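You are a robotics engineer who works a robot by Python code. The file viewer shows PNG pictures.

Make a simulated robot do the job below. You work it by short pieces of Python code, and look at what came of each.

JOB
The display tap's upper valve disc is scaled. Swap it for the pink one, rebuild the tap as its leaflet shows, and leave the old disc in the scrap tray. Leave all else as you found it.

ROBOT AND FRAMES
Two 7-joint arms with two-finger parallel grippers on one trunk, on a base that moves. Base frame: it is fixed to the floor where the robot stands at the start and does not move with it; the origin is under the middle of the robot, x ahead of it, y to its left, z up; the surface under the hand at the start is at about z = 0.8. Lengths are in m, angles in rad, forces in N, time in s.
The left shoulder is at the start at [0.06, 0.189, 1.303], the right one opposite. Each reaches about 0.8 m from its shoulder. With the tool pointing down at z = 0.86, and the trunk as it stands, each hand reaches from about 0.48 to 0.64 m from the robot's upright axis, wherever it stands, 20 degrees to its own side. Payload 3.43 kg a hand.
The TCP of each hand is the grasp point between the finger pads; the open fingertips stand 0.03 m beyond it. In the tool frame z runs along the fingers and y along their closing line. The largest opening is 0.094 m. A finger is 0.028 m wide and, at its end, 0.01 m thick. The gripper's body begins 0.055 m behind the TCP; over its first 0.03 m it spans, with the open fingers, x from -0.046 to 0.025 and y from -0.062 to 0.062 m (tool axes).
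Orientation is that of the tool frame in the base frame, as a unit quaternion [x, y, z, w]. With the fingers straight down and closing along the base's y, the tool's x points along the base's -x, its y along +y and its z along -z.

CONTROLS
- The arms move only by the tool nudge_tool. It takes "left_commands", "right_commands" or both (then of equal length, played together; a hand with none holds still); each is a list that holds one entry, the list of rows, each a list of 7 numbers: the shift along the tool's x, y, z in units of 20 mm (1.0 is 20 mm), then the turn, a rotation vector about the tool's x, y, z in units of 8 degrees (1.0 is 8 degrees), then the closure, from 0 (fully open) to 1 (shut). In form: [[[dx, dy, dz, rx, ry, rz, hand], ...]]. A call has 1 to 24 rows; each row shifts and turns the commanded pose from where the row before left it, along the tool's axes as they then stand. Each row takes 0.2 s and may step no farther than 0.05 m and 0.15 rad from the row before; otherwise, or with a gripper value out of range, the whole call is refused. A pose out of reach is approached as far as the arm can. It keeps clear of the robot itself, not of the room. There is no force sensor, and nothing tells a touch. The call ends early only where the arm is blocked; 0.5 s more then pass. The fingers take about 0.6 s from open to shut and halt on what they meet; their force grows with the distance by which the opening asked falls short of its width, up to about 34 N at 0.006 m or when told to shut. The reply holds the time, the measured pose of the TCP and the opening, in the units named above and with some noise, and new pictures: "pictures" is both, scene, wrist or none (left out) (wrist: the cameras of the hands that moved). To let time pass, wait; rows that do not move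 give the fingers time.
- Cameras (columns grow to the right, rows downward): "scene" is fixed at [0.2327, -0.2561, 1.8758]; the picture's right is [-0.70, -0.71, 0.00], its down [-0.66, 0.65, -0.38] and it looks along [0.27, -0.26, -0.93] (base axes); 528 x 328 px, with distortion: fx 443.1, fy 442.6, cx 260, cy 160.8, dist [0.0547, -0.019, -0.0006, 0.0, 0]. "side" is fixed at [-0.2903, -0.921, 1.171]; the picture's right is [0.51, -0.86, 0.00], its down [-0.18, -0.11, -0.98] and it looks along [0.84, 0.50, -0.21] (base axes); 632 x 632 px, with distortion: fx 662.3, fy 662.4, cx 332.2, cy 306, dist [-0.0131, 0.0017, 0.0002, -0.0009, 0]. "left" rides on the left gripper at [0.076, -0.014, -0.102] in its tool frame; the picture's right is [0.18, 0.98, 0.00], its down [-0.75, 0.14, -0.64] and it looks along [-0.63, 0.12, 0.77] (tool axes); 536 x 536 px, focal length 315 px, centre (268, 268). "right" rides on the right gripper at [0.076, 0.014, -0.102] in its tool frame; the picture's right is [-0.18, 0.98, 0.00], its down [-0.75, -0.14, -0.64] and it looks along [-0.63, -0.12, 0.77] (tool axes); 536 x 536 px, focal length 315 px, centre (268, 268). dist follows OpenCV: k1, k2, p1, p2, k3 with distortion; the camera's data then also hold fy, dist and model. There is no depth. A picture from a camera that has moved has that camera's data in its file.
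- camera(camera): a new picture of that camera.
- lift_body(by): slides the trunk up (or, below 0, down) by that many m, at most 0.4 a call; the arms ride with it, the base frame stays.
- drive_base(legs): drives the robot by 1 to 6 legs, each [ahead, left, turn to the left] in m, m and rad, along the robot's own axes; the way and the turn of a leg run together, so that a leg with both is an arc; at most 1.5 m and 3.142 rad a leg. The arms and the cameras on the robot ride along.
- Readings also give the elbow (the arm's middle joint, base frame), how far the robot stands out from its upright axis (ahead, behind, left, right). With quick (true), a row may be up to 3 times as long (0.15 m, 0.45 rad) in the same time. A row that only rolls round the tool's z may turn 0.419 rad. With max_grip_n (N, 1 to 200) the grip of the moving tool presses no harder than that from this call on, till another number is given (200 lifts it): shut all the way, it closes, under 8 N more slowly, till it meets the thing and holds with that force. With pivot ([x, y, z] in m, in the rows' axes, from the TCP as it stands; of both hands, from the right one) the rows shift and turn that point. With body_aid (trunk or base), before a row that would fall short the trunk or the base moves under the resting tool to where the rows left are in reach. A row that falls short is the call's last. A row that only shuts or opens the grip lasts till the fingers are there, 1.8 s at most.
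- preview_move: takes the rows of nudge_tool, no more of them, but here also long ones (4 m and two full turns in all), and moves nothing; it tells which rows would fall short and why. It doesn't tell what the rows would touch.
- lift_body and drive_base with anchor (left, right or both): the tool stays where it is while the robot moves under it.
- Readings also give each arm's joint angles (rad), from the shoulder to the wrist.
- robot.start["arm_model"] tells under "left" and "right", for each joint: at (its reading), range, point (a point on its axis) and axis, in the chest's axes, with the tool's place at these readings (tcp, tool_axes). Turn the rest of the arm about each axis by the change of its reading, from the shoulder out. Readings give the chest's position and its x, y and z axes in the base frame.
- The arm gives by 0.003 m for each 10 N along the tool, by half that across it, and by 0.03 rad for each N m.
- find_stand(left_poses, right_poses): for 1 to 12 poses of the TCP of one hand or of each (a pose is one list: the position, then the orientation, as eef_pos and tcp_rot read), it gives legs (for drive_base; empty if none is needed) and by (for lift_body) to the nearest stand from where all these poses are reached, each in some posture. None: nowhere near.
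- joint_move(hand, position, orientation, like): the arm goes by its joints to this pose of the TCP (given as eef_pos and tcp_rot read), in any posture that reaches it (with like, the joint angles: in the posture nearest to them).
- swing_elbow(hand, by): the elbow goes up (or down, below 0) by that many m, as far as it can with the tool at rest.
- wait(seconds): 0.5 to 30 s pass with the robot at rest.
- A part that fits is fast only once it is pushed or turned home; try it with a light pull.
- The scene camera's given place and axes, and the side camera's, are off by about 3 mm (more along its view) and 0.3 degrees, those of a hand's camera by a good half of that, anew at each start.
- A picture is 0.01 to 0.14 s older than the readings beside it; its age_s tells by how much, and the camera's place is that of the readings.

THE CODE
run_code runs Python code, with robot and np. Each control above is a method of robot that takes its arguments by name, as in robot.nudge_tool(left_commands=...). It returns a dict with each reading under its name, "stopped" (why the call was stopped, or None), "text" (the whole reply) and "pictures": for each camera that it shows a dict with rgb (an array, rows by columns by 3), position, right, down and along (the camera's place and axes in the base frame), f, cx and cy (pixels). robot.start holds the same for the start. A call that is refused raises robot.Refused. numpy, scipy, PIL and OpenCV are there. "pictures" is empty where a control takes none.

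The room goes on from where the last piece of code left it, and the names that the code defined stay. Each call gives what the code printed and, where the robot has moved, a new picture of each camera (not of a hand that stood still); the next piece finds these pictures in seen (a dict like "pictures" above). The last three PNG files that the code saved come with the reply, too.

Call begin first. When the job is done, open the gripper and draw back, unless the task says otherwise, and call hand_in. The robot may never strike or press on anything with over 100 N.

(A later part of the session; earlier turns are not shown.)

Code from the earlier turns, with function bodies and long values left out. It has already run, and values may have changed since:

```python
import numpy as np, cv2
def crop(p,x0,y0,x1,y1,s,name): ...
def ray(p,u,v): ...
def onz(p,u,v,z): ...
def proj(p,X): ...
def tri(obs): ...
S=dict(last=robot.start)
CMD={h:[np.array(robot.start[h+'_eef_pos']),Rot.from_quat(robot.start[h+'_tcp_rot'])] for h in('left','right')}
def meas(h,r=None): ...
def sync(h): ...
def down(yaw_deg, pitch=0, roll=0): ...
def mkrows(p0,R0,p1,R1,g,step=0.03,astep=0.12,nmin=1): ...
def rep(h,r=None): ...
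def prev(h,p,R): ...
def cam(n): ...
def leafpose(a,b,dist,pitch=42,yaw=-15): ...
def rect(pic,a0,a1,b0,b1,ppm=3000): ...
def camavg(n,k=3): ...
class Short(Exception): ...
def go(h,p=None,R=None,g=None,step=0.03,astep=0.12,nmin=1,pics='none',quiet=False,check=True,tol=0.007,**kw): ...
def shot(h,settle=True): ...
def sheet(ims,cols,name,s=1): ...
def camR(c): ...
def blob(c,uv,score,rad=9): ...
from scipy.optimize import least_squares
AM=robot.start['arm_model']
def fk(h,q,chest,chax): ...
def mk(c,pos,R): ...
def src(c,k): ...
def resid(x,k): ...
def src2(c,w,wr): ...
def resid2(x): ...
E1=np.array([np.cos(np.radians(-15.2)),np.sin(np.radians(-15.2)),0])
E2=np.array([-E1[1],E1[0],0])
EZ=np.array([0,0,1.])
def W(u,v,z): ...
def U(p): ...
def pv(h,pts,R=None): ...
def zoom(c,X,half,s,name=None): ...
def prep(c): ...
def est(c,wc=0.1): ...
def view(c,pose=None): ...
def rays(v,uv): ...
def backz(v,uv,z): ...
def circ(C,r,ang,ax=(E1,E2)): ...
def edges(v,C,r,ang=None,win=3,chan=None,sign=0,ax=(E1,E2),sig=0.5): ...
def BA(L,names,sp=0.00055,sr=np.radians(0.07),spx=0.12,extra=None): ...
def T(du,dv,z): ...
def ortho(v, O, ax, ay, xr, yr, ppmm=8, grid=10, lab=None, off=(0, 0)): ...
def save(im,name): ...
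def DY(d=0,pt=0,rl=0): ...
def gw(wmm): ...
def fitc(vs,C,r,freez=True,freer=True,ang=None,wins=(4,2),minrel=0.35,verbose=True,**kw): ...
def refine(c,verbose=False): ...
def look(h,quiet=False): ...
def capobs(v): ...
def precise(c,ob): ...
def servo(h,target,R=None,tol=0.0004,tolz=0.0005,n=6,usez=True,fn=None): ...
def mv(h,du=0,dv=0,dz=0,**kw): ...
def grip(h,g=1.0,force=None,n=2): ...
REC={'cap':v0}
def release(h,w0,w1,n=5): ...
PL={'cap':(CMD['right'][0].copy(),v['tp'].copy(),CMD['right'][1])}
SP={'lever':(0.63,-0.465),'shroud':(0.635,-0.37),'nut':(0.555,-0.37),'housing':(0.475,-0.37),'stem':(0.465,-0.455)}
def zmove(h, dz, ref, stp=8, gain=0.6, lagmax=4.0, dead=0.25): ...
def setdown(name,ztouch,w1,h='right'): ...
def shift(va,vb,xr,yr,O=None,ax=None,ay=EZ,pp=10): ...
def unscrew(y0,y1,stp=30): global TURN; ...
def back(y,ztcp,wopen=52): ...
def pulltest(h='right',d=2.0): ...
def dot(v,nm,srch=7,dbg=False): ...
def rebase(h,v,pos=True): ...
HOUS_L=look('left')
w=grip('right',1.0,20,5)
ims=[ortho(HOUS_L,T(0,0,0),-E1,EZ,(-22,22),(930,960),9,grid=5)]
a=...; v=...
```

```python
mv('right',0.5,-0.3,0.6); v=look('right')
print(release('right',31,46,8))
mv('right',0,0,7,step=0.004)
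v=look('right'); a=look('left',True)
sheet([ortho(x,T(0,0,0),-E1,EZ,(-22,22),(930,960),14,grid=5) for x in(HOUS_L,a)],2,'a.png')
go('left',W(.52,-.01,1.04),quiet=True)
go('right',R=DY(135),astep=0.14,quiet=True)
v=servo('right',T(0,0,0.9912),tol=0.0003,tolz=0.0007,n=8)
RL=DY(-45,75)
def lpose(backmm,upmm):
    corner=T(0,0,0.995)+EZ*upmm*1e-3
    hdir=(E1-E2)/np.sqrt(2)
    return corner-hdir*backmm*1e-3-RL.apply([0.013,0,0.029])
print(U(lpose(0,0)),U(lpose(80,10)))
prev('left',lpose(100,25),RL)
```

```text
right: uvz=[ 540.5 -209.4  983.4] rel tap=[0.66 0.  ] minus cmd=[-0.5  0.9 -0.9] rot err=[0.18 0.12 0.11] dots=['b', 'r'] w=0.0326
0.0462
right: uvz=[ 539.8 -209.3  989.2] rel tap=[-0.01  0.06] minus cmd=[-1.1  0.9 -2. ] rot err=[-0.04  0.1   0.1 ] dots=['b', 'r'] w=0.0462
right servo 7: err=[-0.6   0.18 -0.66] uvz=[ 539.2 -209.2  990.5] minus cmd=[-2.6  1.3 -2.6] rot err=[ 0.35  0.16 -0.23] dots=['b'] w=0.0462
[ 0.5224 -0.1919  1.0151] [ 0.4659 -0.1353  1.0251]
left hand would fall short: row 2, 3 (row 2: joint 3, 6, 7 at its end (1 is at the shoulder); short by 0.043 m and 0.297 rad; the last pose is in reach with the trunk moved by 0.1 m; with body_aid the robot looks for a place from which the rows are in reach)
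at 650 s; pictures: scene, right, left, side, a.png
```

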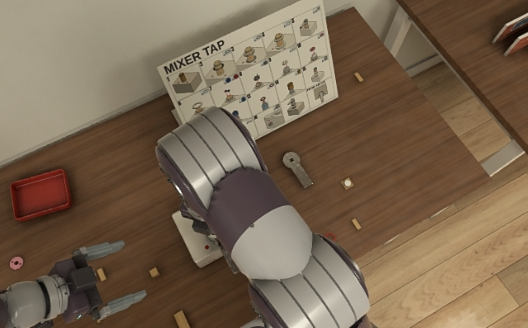

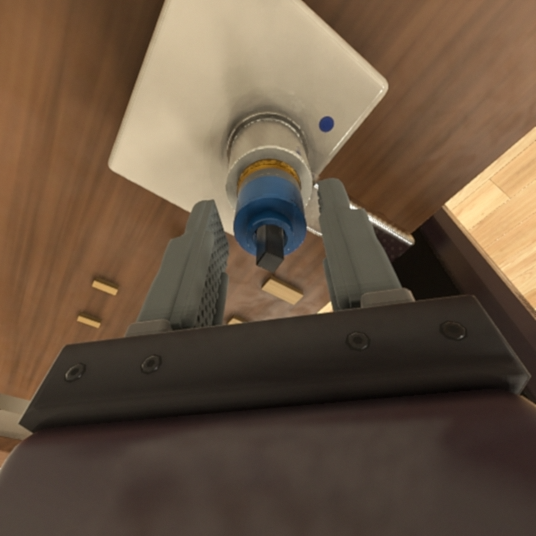

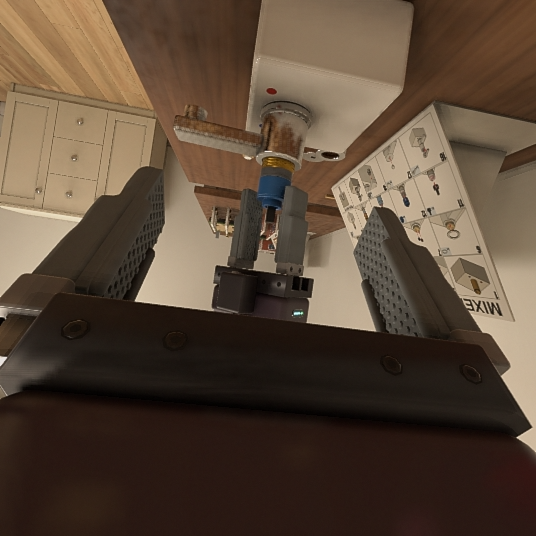

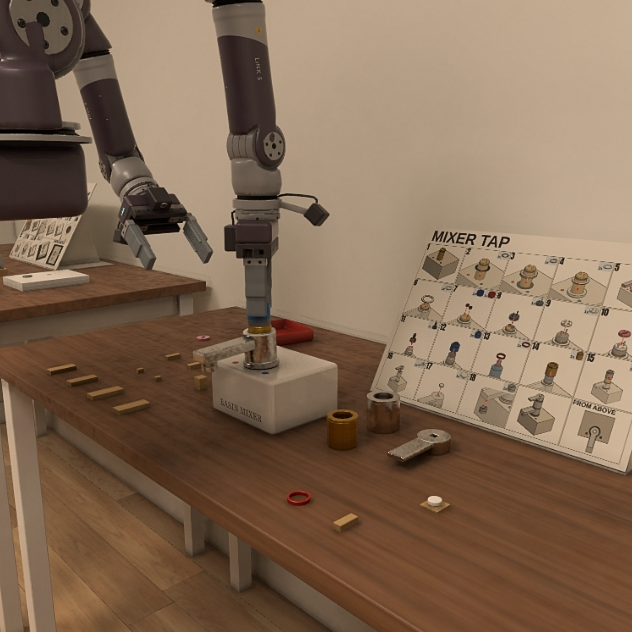

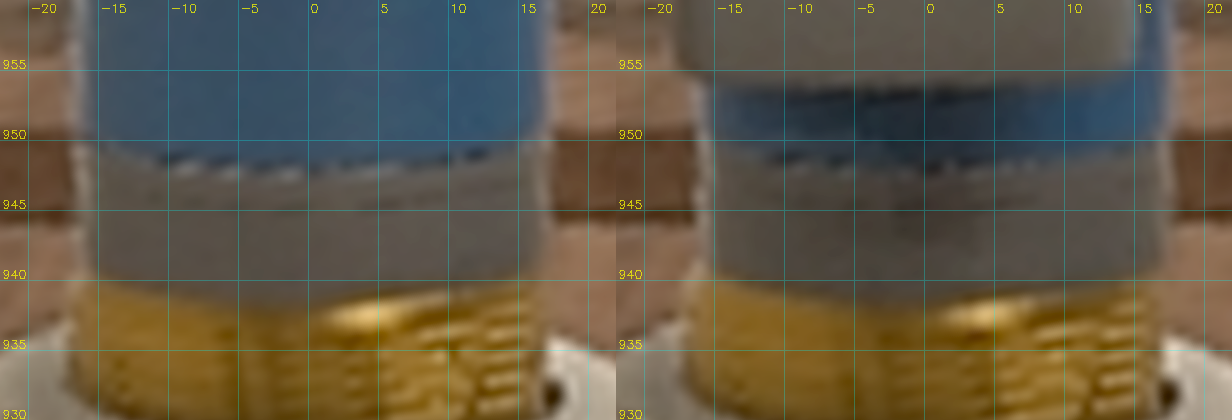

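```python
def ik(h,p,R,q0,dzc=0):
    r=S['last']; ch=np.array(r['chest position'])+[0,0,dzc]; ca=r['chest axes']; rg=np.array(AM[h]['range'])
    def f(q):
        a,b=fk(h,q,ch,ca); return np.concatenate([(a-p)*100,(b*R.inv()).as_rotvec()*20,(q-q0)*0.01])
    s=least_squares(f,np.clip(q0,rg[:,0]+.06,rg[:,1]-.06),bounds=(rg[:,0]+0.05,rg[:,1]-0.05))
    return s.x,np.linalg.norm(s.fun[:6])
print(S['last']['left_joint angles'],S['last']['chest position'])
for az in(-45,-55,-65):
  for th in(70,75):
    R_=DY(az,th); hd=R_.apply([0,0,1])*[1,1,0]; hd/=np.linalg.norm(hd)
    for b in(0,60):
        p=T(0,0,0.997)-hd*b*1e-3-R_.apply([0.013,0,0.029])
        q,e=ik('left',p,R_,np.array([-0.7,0.5,1.0,1.9,0,-1.5,0]))
        print(az,th,b,np.round(q,2),round(e,3))
```

```text
[0.079, 0.311, 1.227, 1.346, 1.281, 0.916, -2.817] [0.1286, -0.1063, 1.303]
-45 70 0 [-0.79  0.78  0.92  1.61 -0.   -1.39 -0.  ] 0.0
-45 70 60 [-0.79  0.73  1.05  1.72 -0.01 -1.57 -0.  ] 0.0
-45 75 0 [-0.79  0.84  0.95  1.56 -0.   -1.51 -0.  ] 0.0
-45 75 60 [-0.79  0.79  1.08  1.65 -0.01 -1.69 -0.  ] 0.0
-55 70 0 [-0.64  0.79  0.91  1.6  -0.31 -1.37 -0.05] 0.0
-55 70 60 [-0.55  0.73  1.03  1.7  -0.39 -1.52 -0.13] 0.0
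-55 75 0 [-0.63  0.84  0.93  1.55 -0.32 -1.48 -0.06] 0.0
-55 75 60 [-0.53  0.8   1.06  1.63 -0.42 -1.63 -0.15] 0.0
-65 70 0 [-0.52  0.81  0.86  1.57 -0.61 -1.3  -0.06] 0.0
-65 70 60 [-0.37  0.76  0.97  1.66 -0.73 -1.4  -0.17] 0.0
-65 75 0 [-0.5   0.87  0.89  1.52 -0.62 -1.41 -0.08] 0.0
-65 75 60 [-0.34  0.82  0.99  1.59 -0.77 -1.49 -0.19] 0.0
at 650 s; pictures: none, as the robot has not moved
```

```python
go('left',W(.575,.03,1.08),DY(-15,0),g=1.0,max_grip_n=15); print(S['last']['left_joint angles'])
go('left',W(.60,.015,1.05),DY(-15,75)); print(S['last']['left_joint angles'])
go('left',W(.52,-.06,1.035),DY(-30,75)); print(S['last']['left_joint angles'])
go('left',lpose(90,10),RL); print(S['last']['left_joint angles'])
prev('left',lpose(0,3),RL)
```

```text
left t=652.9 pos=[ 0.5617 -0.1213  1.0816] err_mm=[-1.1  0.5  1.6] err_deg=[ 0.    0.   -0.09] w=0.0298 stop=None
[-0.248, 0.705, 0.021, 1.998, -0.002, 0.419, -0.023]
left t=655.8 pos=[ 0.5821 -0.1427  1.05  ] err_mm=[-0.8  0.1  0. ] err_deg=[ 0.01 -0.19  0.06] w=0.0 stop=None
[-0.267, 0.763, 0.764, 1.986, -0.002, -1.684, -0.002]
left t=657.0 pos=[ 0.484  -0.1937  1.0364] err_mm=[-2.1  0.5  1.4] err_deg=[ 0.22 -0.12  0.22] w=0.0 stop=None
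[-0.538, 0.827, 0.885, 1.977, 0.01, -1.859, 0.002]
Traceback (most recent call last):
  File "code67", line 5, in <module>
    go('left',lpose(90,10),RL); print(S['last']['left_joint angles'])
    ~~^^^^^^^^^^^^^^^^^^^^^^^^
  File "code6", line 10, in go
    if 'every row is in reach' not in pr['text']: raise Short(pr['text'])
                                                  ^^^^^^^^^^^^^^^^^^^^^^^
Short: left hand would fall short: row 1, 2 (row 1: the arm would meet the robot's body; short by 0.038 m and 0.105 rad; the last pose is in reach with the trunk moved by 0.05 m; with body_aid the robot looks for a place from which the rows are in reach)
at 657 s; pictures: scene, left, side
```

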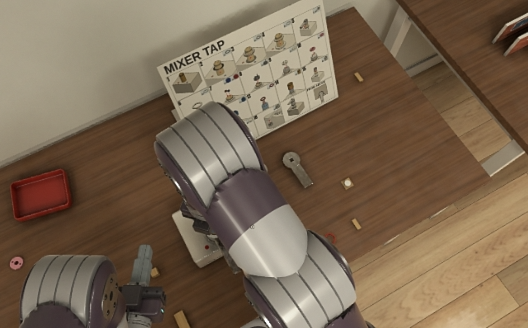

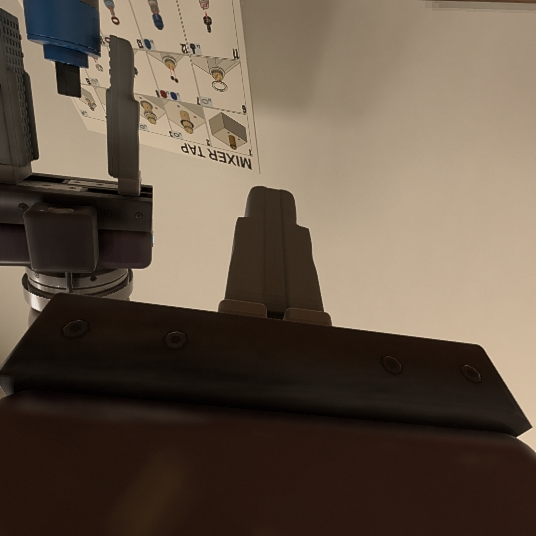

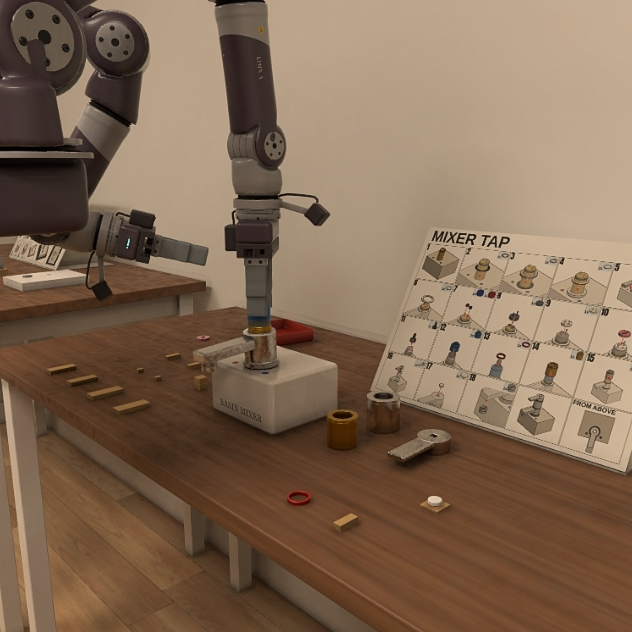

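```python
AZ=-75; RL=DY(AZ,75); HD=RL.apply([0,0,1])*[1,1,0]; HD/=np.linalg.norm(HD); SD=np.cross(EZ,HD)
def lpose(backmm,upmm,side=0):
    return T(0,0,0.995)+EZ*upmm*1e-3-HD*backmm*1e-3+SD*side*1e-3-RL.apply([0.013,0,0.029])
go('right',R=DY(180+AZ),astep=0.14,quiet=True)
go('left',W(.54,-.04,1.035),DY(-50,75)); print(S['last']['left_joint angles'])
go('left',lpose(90,10),RL); print(S['last']['left_joint angles'])
v=servo('right',T(0,0,0.9912),tol=0.0003,tolz=0.0007,n=8)
prev('left',lpose(0,3),RL)
a=look('left')
```

```text
left t=659.3 pos=[ 0.51   -0.1805  1.0378] err_mm=[-0.6 -0.3  2.8] err_deg=[ 0.   -0.24  0.19] w=0.0 stop=None
[-0.051, 0.845, 0.805, 1.89, -0.789, -1.59, -0.293]
left t=660.5 pos=[ 0.4666 -0.228   1.0235] err_mm=[-0.2  1.  -1.6] err_deg=[-0.   -0.33 -0.16] w=0.0 stop=None
[-0.115, 0.935, 0.716, 1.737, -1.152, -1.405, -0.241]
right servo 2: err=[-0.26 -0.11 -0.47] uvz=[ 539.5 -209.5  990.7] minus cmd=[-0.7  1.5 -1. ] rot err=[ 0.26  0.36 -0.21] dots=['b'] w=0.0462
every row is in reach
left: uvz=[ 510.1  -98.5 1024.7] rel tap=[-29.7  110.89] minus cmd=[-0.4  0.  -0.3] rot err=[ 0.05 -0.27 -0.02] dots=[] w=0.0
at 663 s; pictures: scene, right, left, side
```

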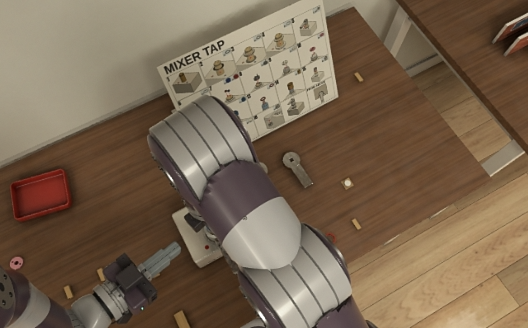

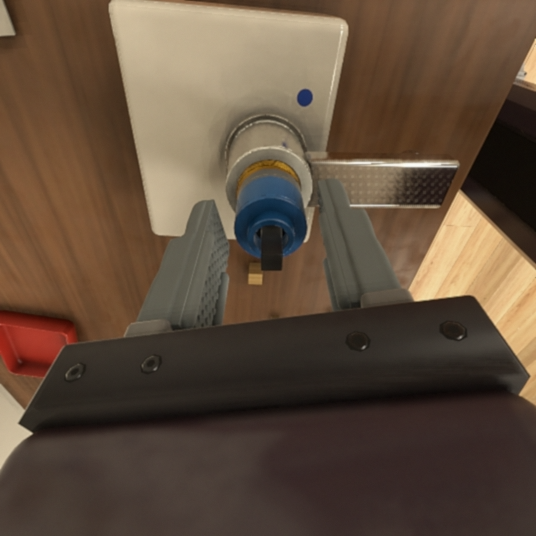

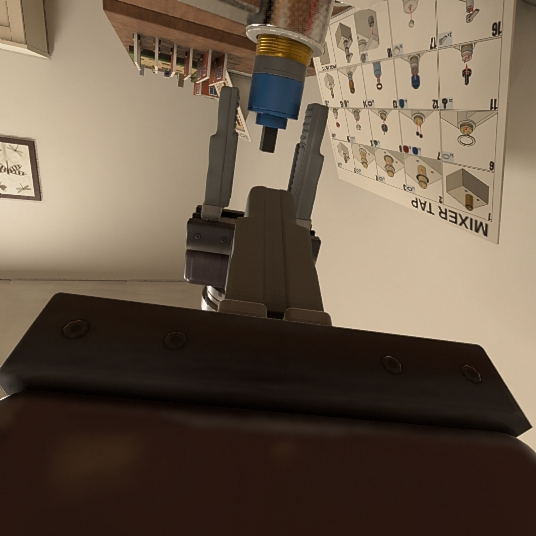

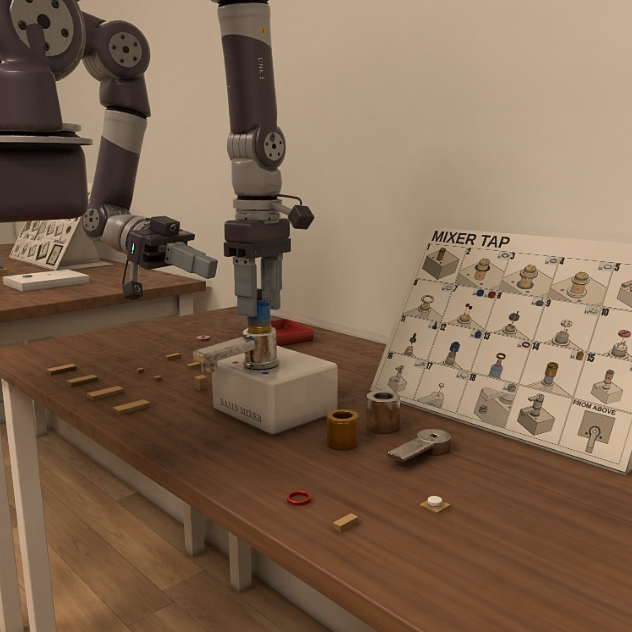

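```python
go('left',lpose(35,5),RL,step=0.015); a=look('left')
go('left',lpose(0,5),RL,step=0.008)
a=servo('left',lpose(0,4),n=3,tol=0.0007,tolz=0.001)
v=look('right')
save(ortho(a,T(0,0,0),-SD,EZ,(-40,40),(930,1040),8,grid=5),'a.png')
zoom(cam('side'),T(0,0.02,1.01),70,6,'b.png')
zoom(v,T(0,0,0.99),70,6,'c.png')
```

```text
left t=664.6 pos=[ 0.466  -0.2843  1.0193] err_mm=[-0.4 -0.3 -0.8] err_deg=[-0.05 -0.18  0.03] w=0.0 stop=None
left: uvz=[ 524.9 -152.2 1020.5] rel tap=[-14.93  57.18] minus cmd=[ 0.3 -0.5  0.4] rot err=[ 0.01 -0.25  0.  ] dots=[] w=0.0
left t=666.5 pos=[ 0.4634 -0.3191  1.0182] err_mm=[-2.8 -0.1 -1.9] err_deg=[-0.07 -0.3   0.01] w=0.0 stop=None
left servo 2: err=[1.4  0.01 0.36] uvz=[ 534.9 -185.6 1019.4] minus cmd=[-0.2 -0.6 -0.1] rot err=[ 0.06 -0.29 -0.  ] dots=[] w=0.0
right: uvz=[ 539.6 -210.   990.7] rel tap=[-0.19 -0.56] minus cmd=[-0.7  1.1 -1. ] rot err=[ 0.33  0.39 -0.21] dots=['b'] w=0.0462
at 669 s; pictures: scene, left, side, a.png, b.png, c.png
```

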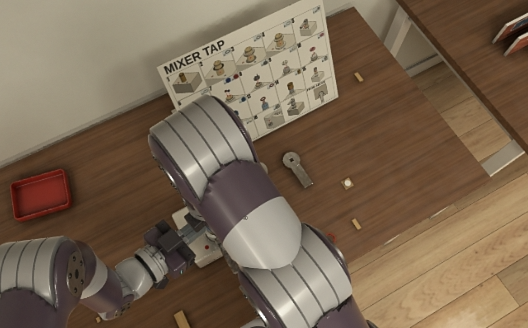

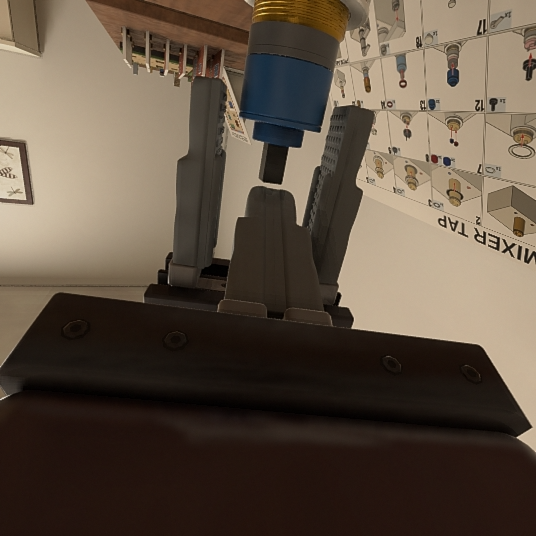

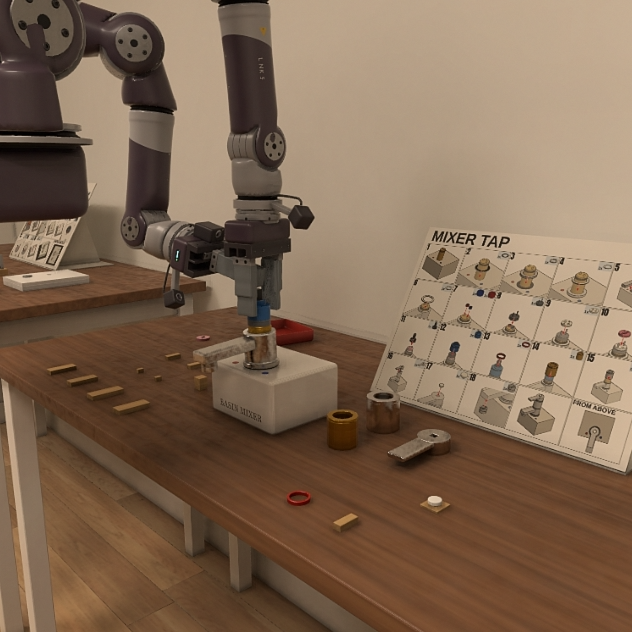

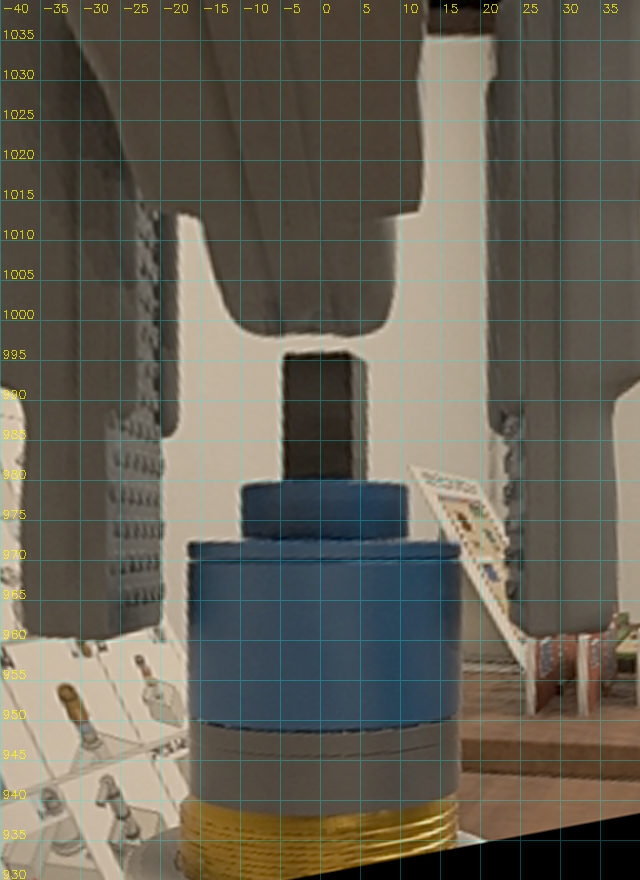

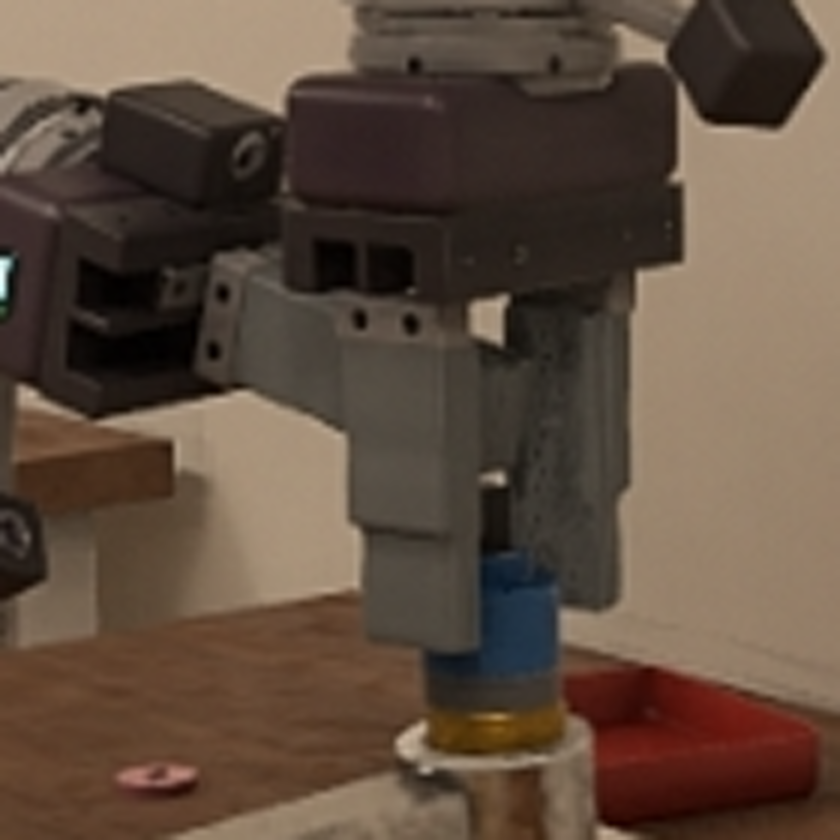

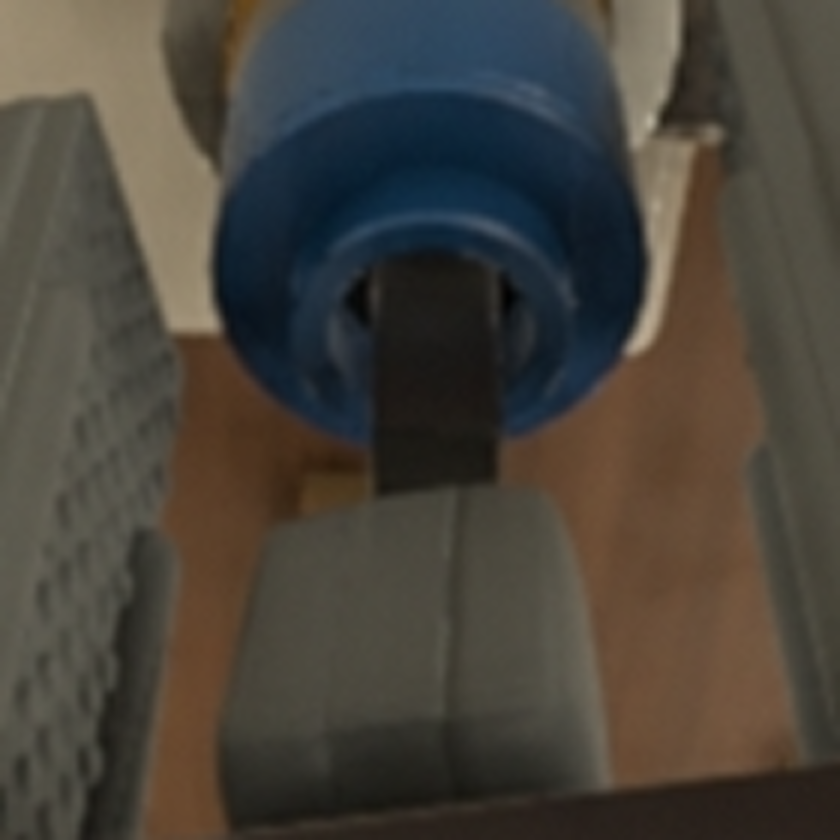

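```python
def lview(a): return ortho(a,T(0,0,0),-SD,EZ,(-28,28),(934,1004),7,grid=5)
ims=[]
for dz in(-2,-1.5,-1.5,-1.5):
    mv('left',0,0,dz,step=0.002); a=look('left')
ims.append(lview(a))
v=servo('right',T(0,0,0.9912),tol=0.0003,tolz=0.0007,n=6)
print(grip('right',1.0,25,5))
REC['housing2']=v=look('right'); a=look('left'); ims.append(lview(a))
for dz in(1.5,1.5):
    mv('right',0,0,dz,step=0.002); v=look('right'); a=look('left'); ims.append(lview(a))
sheet(ims,4,'a.png')
```

```text
left: uvz=[ 535.4 -185.9 1018.9] rel tap=[-4.45 23.51] minus cmd=[ 0.3 -0.9  1.4] rot err=[ 0.04 -0.34  0.02] dots=[] w=0.0
left: uvz=[ 534.9 -186.  1017.3] rel tap=[-4.87 23.35] minus cmd=[-0.2 -1.1  1.4] rot err=[ 0.04 -0.28 -0.  ] dots=[] w=0.0
left: uvz=[ 534.4 -186.  1016.8] rel tap=[-5.35 23.37] minus cmd=[-0.6 -1.1  2.4] rot err=[-0.1  -0.34  0.04] dots=[] w=0.0
left: uvz=[ 534.4 -185.7 1016.3] rel tap=[-5.44 23.73] minus cmd=[-0.7 -0.7  3.3] rot err=[-0.3  -0.44  0.04] dots=[] w=0.0
right servo 5: err=[ 0.07 -0.69  0.43] uvz=[ 539.9 -210.1  991.6] minus cmd=[-0.7  1.7 -0.6] rot err=[ 0.35  0.39 -0.22] dots=['b'] w=0.0462
0.0334
right: uvz=[ 539.5 -209.9  990.6] rel tap=[-0.32 -0.51] minus cmd=[-1.1  1.8 -1.6] rot err=[ 0.26  0.1  -0.15] dots=['b'] w=0.0334
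left: uvz=[ 534.5 -185.5 1016.3] rel tap=[-5.27 23.92] minus cmd=[-0.6 -0.5  3.3] rot err=[-0.32 -0.44  0.04] dots=[] w=0.0
right: uvz=[ 539.4 -209.8  991.1] rel tap=[-0.39 -0.44] minus cmd=[-1.1  1.9 -2.7] rot err=[ 0.19  0.19 -0.16] dots=['b'] w=0.0334
left: uvz=[ 534.8 -185.8 1016.4] rel tap=[-4.96 23.61] minus cmd=[-0.3 -0.8  3.4] rot err=[-0.3  -0.49  0.02] dots=[] w=0.0
right: uvz=[ 539.3 -210.1  993.5] rel tap=[-0.55 -0.69] minus cmd=[-1.3  1.6 -1.8] rot err=[ 0.24  0.15 -0.16] dots=['b'] w=0.0334
left: uvz=[ 534.1 -185.7 1016.4] rel tap=[-5.74 23.65] minus cmd=[-1.  -0.8  3.5] rot err=[-0.36 -0.42 -0.03] dots=[] w=0.0
at 685 s; pictures: scene, right, side, a.png
```

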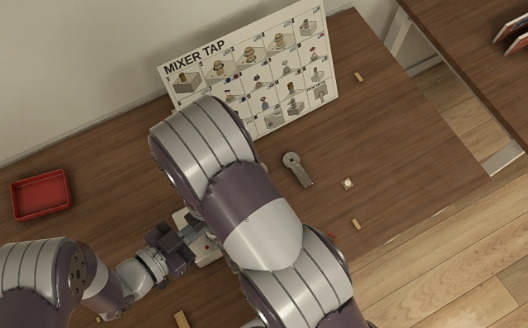

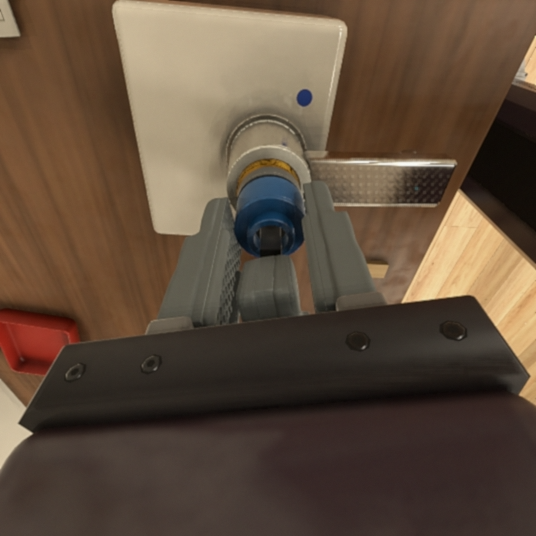

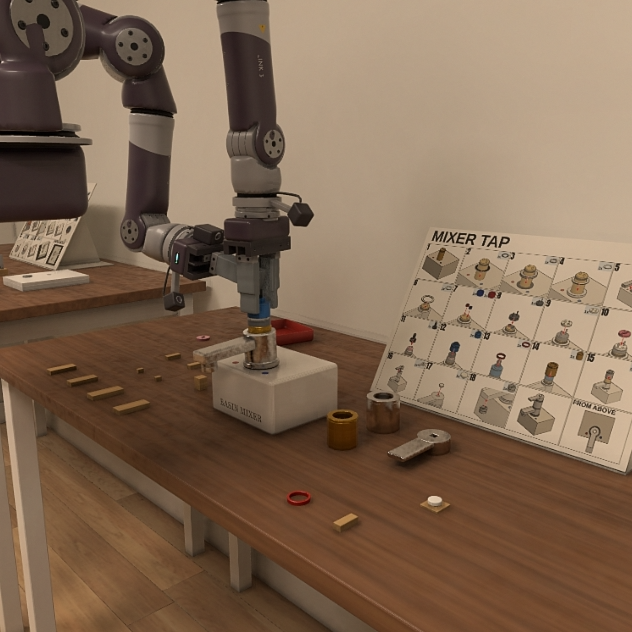

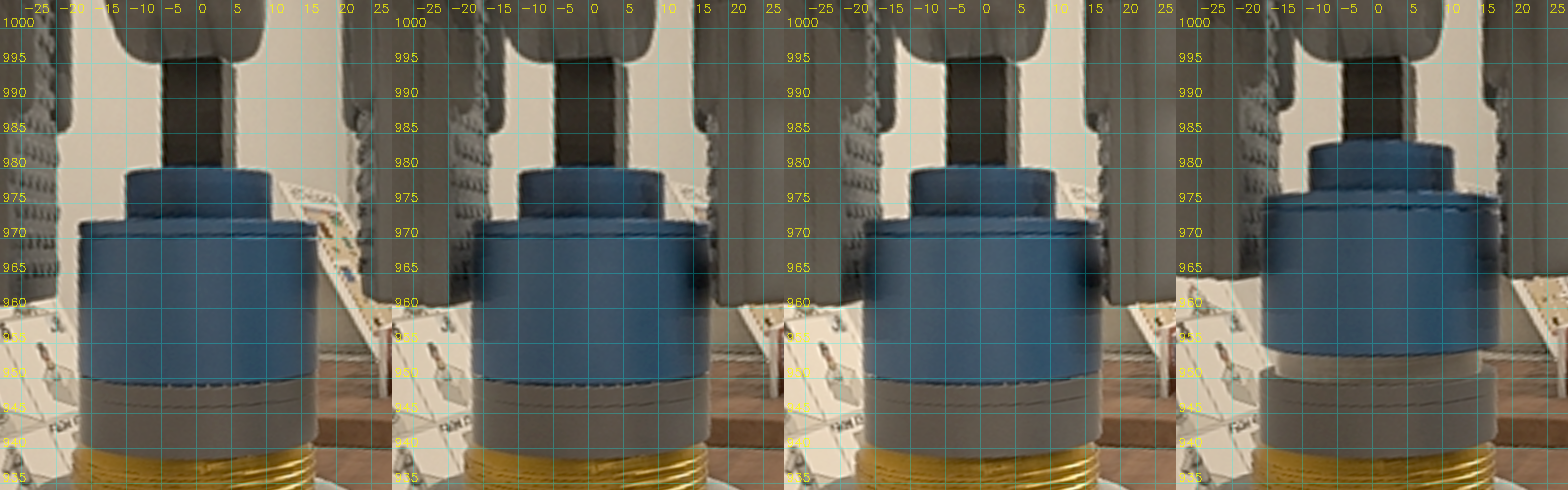

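```python
ref=REC['housing2']['tp']
v=zmove('right',8,ref,stp=4)
a=look('left'); ims=[lview(a)]
mv('left',0,0,8,step=0.003); a=look('left'); ims.append(lview(a))
go('left',lpose(40,5),RL,step=0.01,quiet=True); a=look('left'); ims.append(lview(a))
sheet(ims,3,'a.png',1.3)
```

```text
z=997.9 off=[-0.34 -0.16] minus cmd=[-1.6  1.7 -1.4] rot=[ 0.22  0.22 -0.15] ['b'] w=0.0334
  z=1001.8 off=[-0.03 -0.67] minus cmd=[-1.5  1.2 -1.5] rot=[ 0.24  0.18 -0.2 ] ['b'] w=0.0334
left: uvz=[ 534.  -185.8 1016.5] rel tap=[-5.77 23.58] minus cmd=[-1.1 -0.8  3.5] rot err=[-0.29 -0.46 -0.04] dots=[] w=0.0
left: uvz=[ 533.8 -186.3 1022.8] rel tap=[-5.99 23.07] minus cmd=[-1.3 -1.4  1.8] rot err=[ 0.07 -0.21 -0.03] dots=[] w=0.0
left: uvz=[ 523.3 -147.4 1020.9] rel tap=[-16.46  62.  ] minus cmd=[ 0.1 -0.5  0.9] rot err=[ 0.07 -0.27 -0.04] dots=[] w=0.0
at 691 s; pictures: scene, right, left, side, a.png
```

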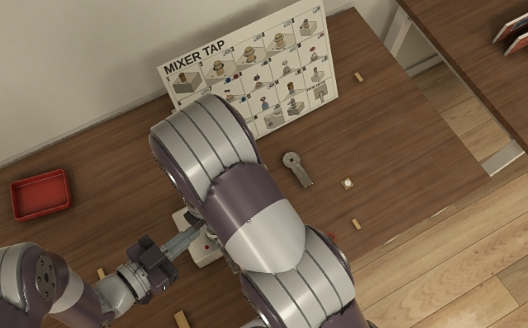

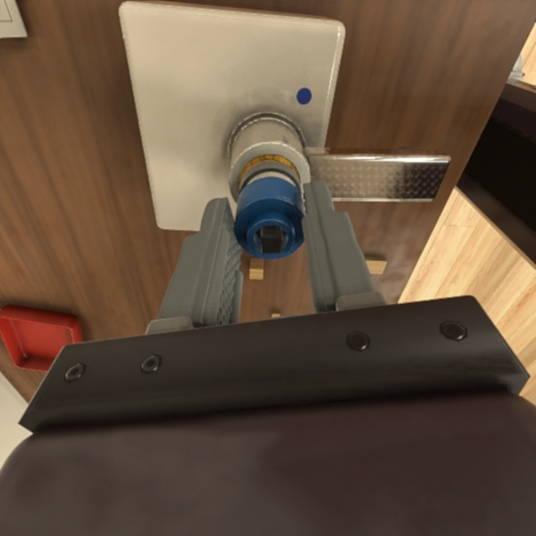

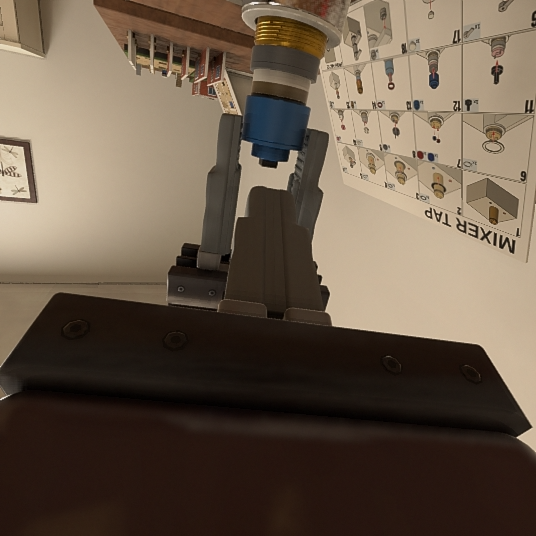

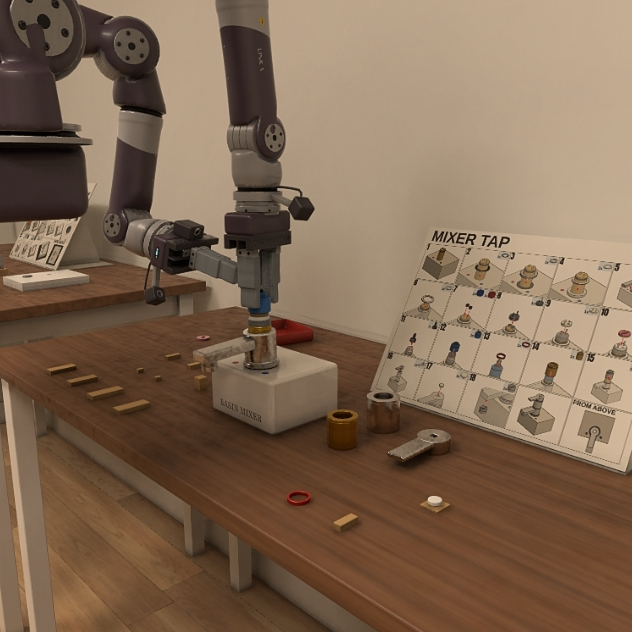

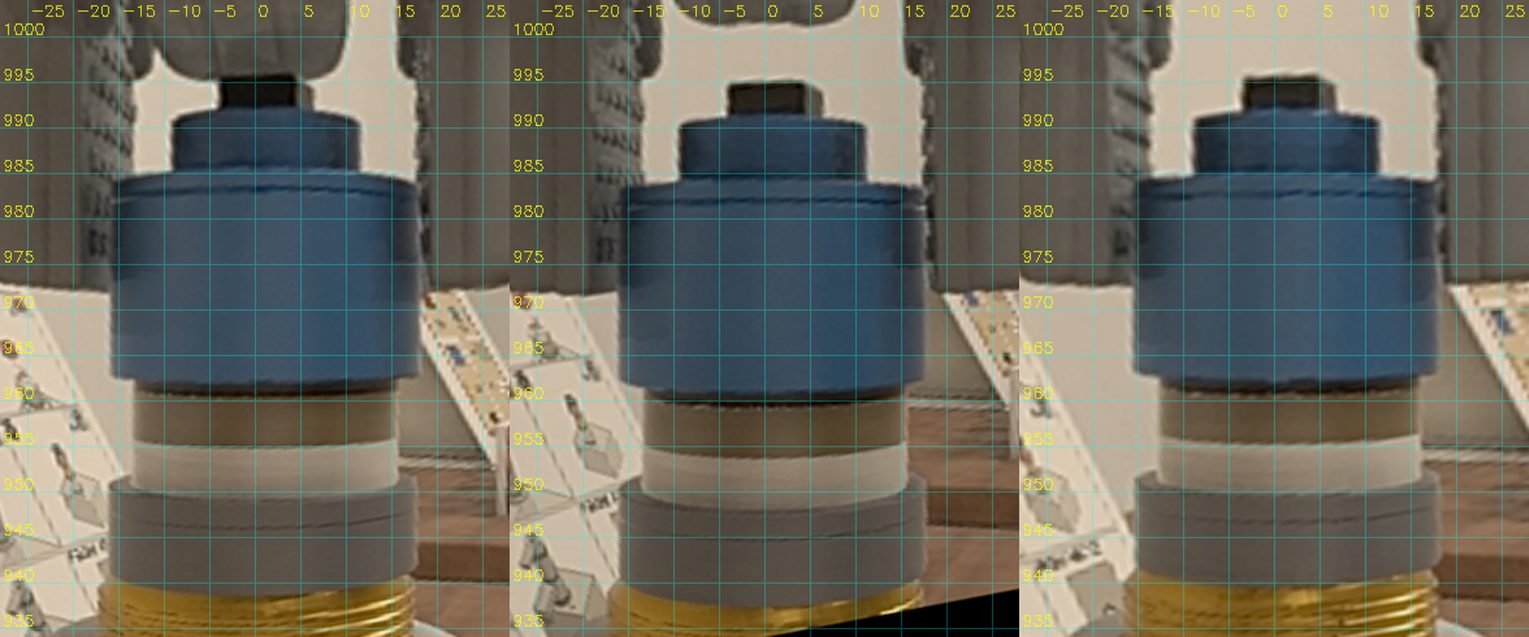

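```python
go('left',lpose(60,5),RL,step=0.01,quiet=True)
v=zmove('right',12,ref,stp=3)
a=look('left'); ims=[lview(a)]
v=zmove('right',28,ref,stp=7)
a=look('left'); ims.append(lview(a)); STEM_L=a
sheet(ims,2,'a.png',1.8)
```

```text
z=1004.4 off=[ 0.44 -0.84] minus cmd=[-0.8  0.5 -1.9] rot=[ 0.21  0.2  -0.19] ['b'] w=0.0334
  z=1007.5 off=[-0.31  0.17] minus cmd=[-1.2  1.  -1.7] rot=[ 0.19  0.21 -0.16] ['b'] w=0.0334
  z=1009.9 off=[ 1.08 -0.04] minus cmd=[-0.   0.8 -2.3] rot=[ 0.18  0.19 -0.18] ['b'] w=0.0334
  z=1013.5 off=[0.36 0.67] minus cmd=[-0.1  1.5 -1.8] rot=[ 0.18  0.21 -0.15] ['b'] w=0.0334
left: uvz=[ 517.3 -127.4 1022.3] rel tap=[-22.52  82.  ] minus cmd=[-0.9  0.2  2.2] rot err=[ 0.11 -0.24  0.03] dots=[] w=0.0
  z=1022.1 off=[-0.19  1.23] minus cmd=[-0.4  2.5 -0.2] rot=[ 0.21  0.2  -0.16] ['b'] w=0.0334
  z=1027.7 off=[-0.37 -0.32] minus cmd=[-0.6  1.7 -1.6] rot=[ 0.19  0.19 -0.15] ['b'] w=0.0334
  z=1035.2 off=[-1.26  0.29] minus cmd=[-1.7  2.1 -1.1] rot=[ 0.17  0.21 -0.11] ['b'] w=0.0334
  z=1042.3 off=[-0.46 -0.12] minus cmd=[-1.7  1.8 -1. ] rot=[ 0.2   0.2  -0.18] ['b'] w=0.0334
left: uvz=[ 517.3 -127.4 1022.3] rel tap=[-22.54  81.99] minus cmd=[-0.9  0.2  2.3] rot err=[ 0.11 -0.25  0.03] dots=[] w=0.0
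at 703 s; pictures: scene, right, left, side, a.png
```

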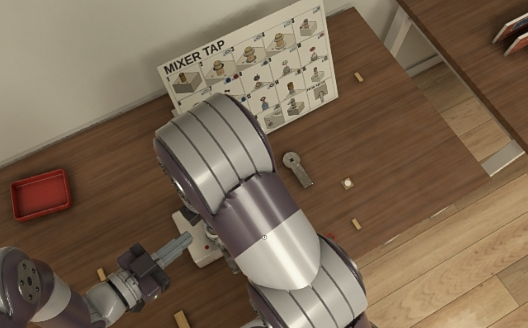

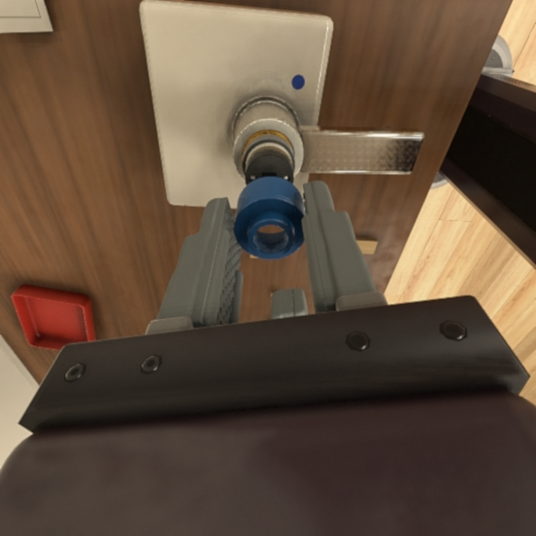

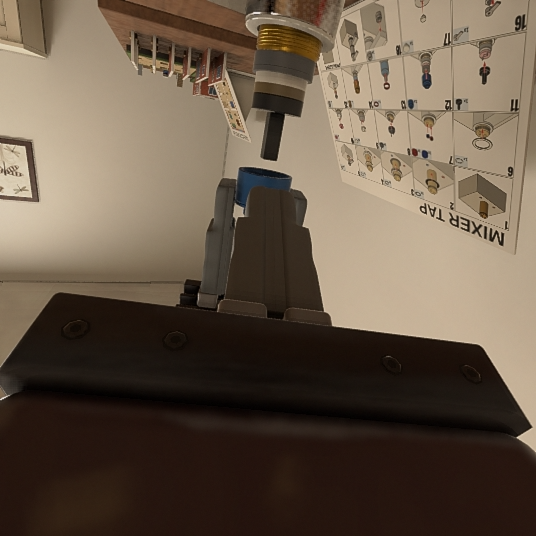

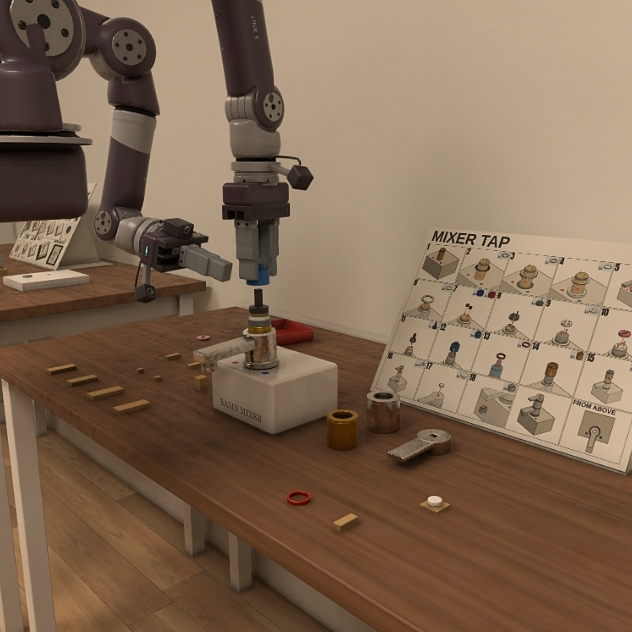

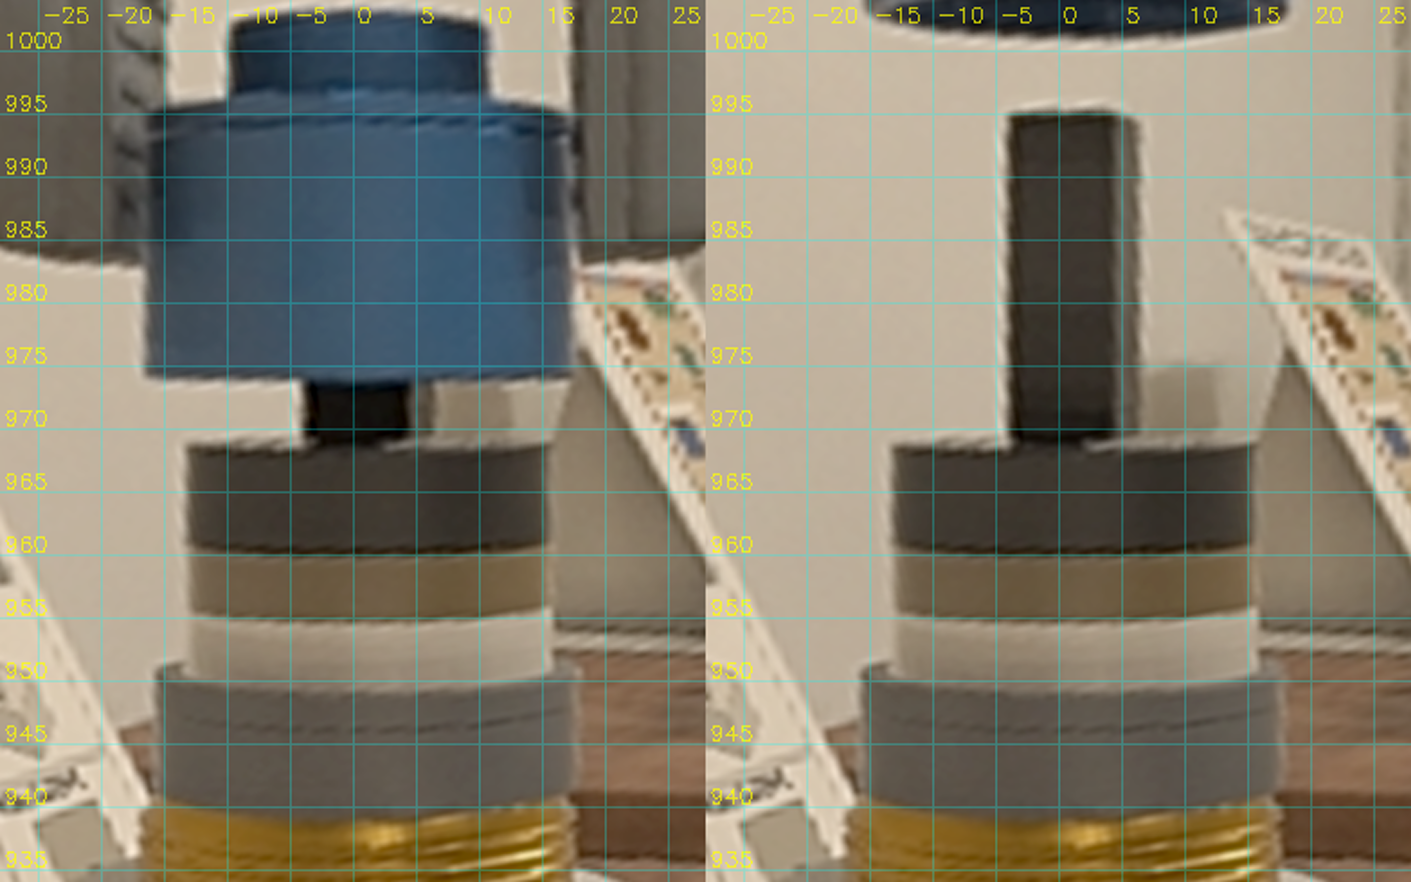

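```python
mv('right',0,0,15)
go('left',lpose(75,-5),RL,step=0.01,quiet=True)
go('right',R=DY(0),astep=0.14,quiet=True)
v=look('right')
v=setdown('housing',0.840,46)
mv('right',0,0,0.8); v=look('right')
PL['housing']=(CMD['right'][0].copy(),v['tp'].copy(),CMD['right'][1])
print(release('right',32,46,8))
mv('right',0,0,40,step=0.015)
go('right',W(*SP['housing'],1.05),quiet=True)
go('right',T(0,0,1.05),quiet=True,g=gw(42))
v=servo('right',T(0,0,1.035),tol=0.0007,tolz=0.002); STEM0=v
save(ortho(v,T(0,0,0.9685),-E2,E1,(-25,25),(-30,25),14,grid=5),'a.png')
```

```text
right: uvz=[ 539.6 -211.8 1056.9] rel tap=[-0.16 -2.35] minus cmd=[-1.1  0.1 -1.3] rot err=[ 0.35  0.09 -0.04] dots=['b', 'r'] w=0.0334
right: uvz=[ 473.5 -368.1  844.7] rel tap=[ -66.32 -158.74] minus cmd=[-1.5  1.9 -1.3] rot err=[0.2  0.21 0.01] dots=[] w=0.0334
right: uvz=[ 473.7 -368.8  841.4] rel tap=[ -66.11 -159.39] minus cmd=[-1.3  1.2 -1.6] rot err=[ 0.21  0.22 -0.  ] dots=[] w=0.0334
right: uvz=[ 472.9 -368.6  839.3] rel tap=[ -66.88 -159.23] minus cmd=[-2.1  1.4 -1.7] rot err=[ 0.07  0.09 -0.06] dots=[] w=0.0334
right: uvz=[ 472.5 -368.6  839.1] rel tap=[ -67.29 -159.16] minus cmd=[-2.5  1.4 -0.4] rot err=[0.08 0.13 0.02] dots=[] w=0.0334
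right: uvz=[ 472.8 -368.7  839.3] rel tap=[ -67.  -159.3] minus cmd=[-2.2  1.3 -1. ] rot err=[0.11 0.17 0.02] dots=[] w=0.0334
0.0465
right servo 2: err=[-0.39 -0.03 -0.25] uvz=[ 539.4 -209.4 1034.8] minus cmd=[-2.9  1.  -0.5] rot err=[ 0.11  0.19 -0.04] dots=['b', 'r'] w=0.0414
at 727 s; pictures: scene, right, left, side, a.png
```

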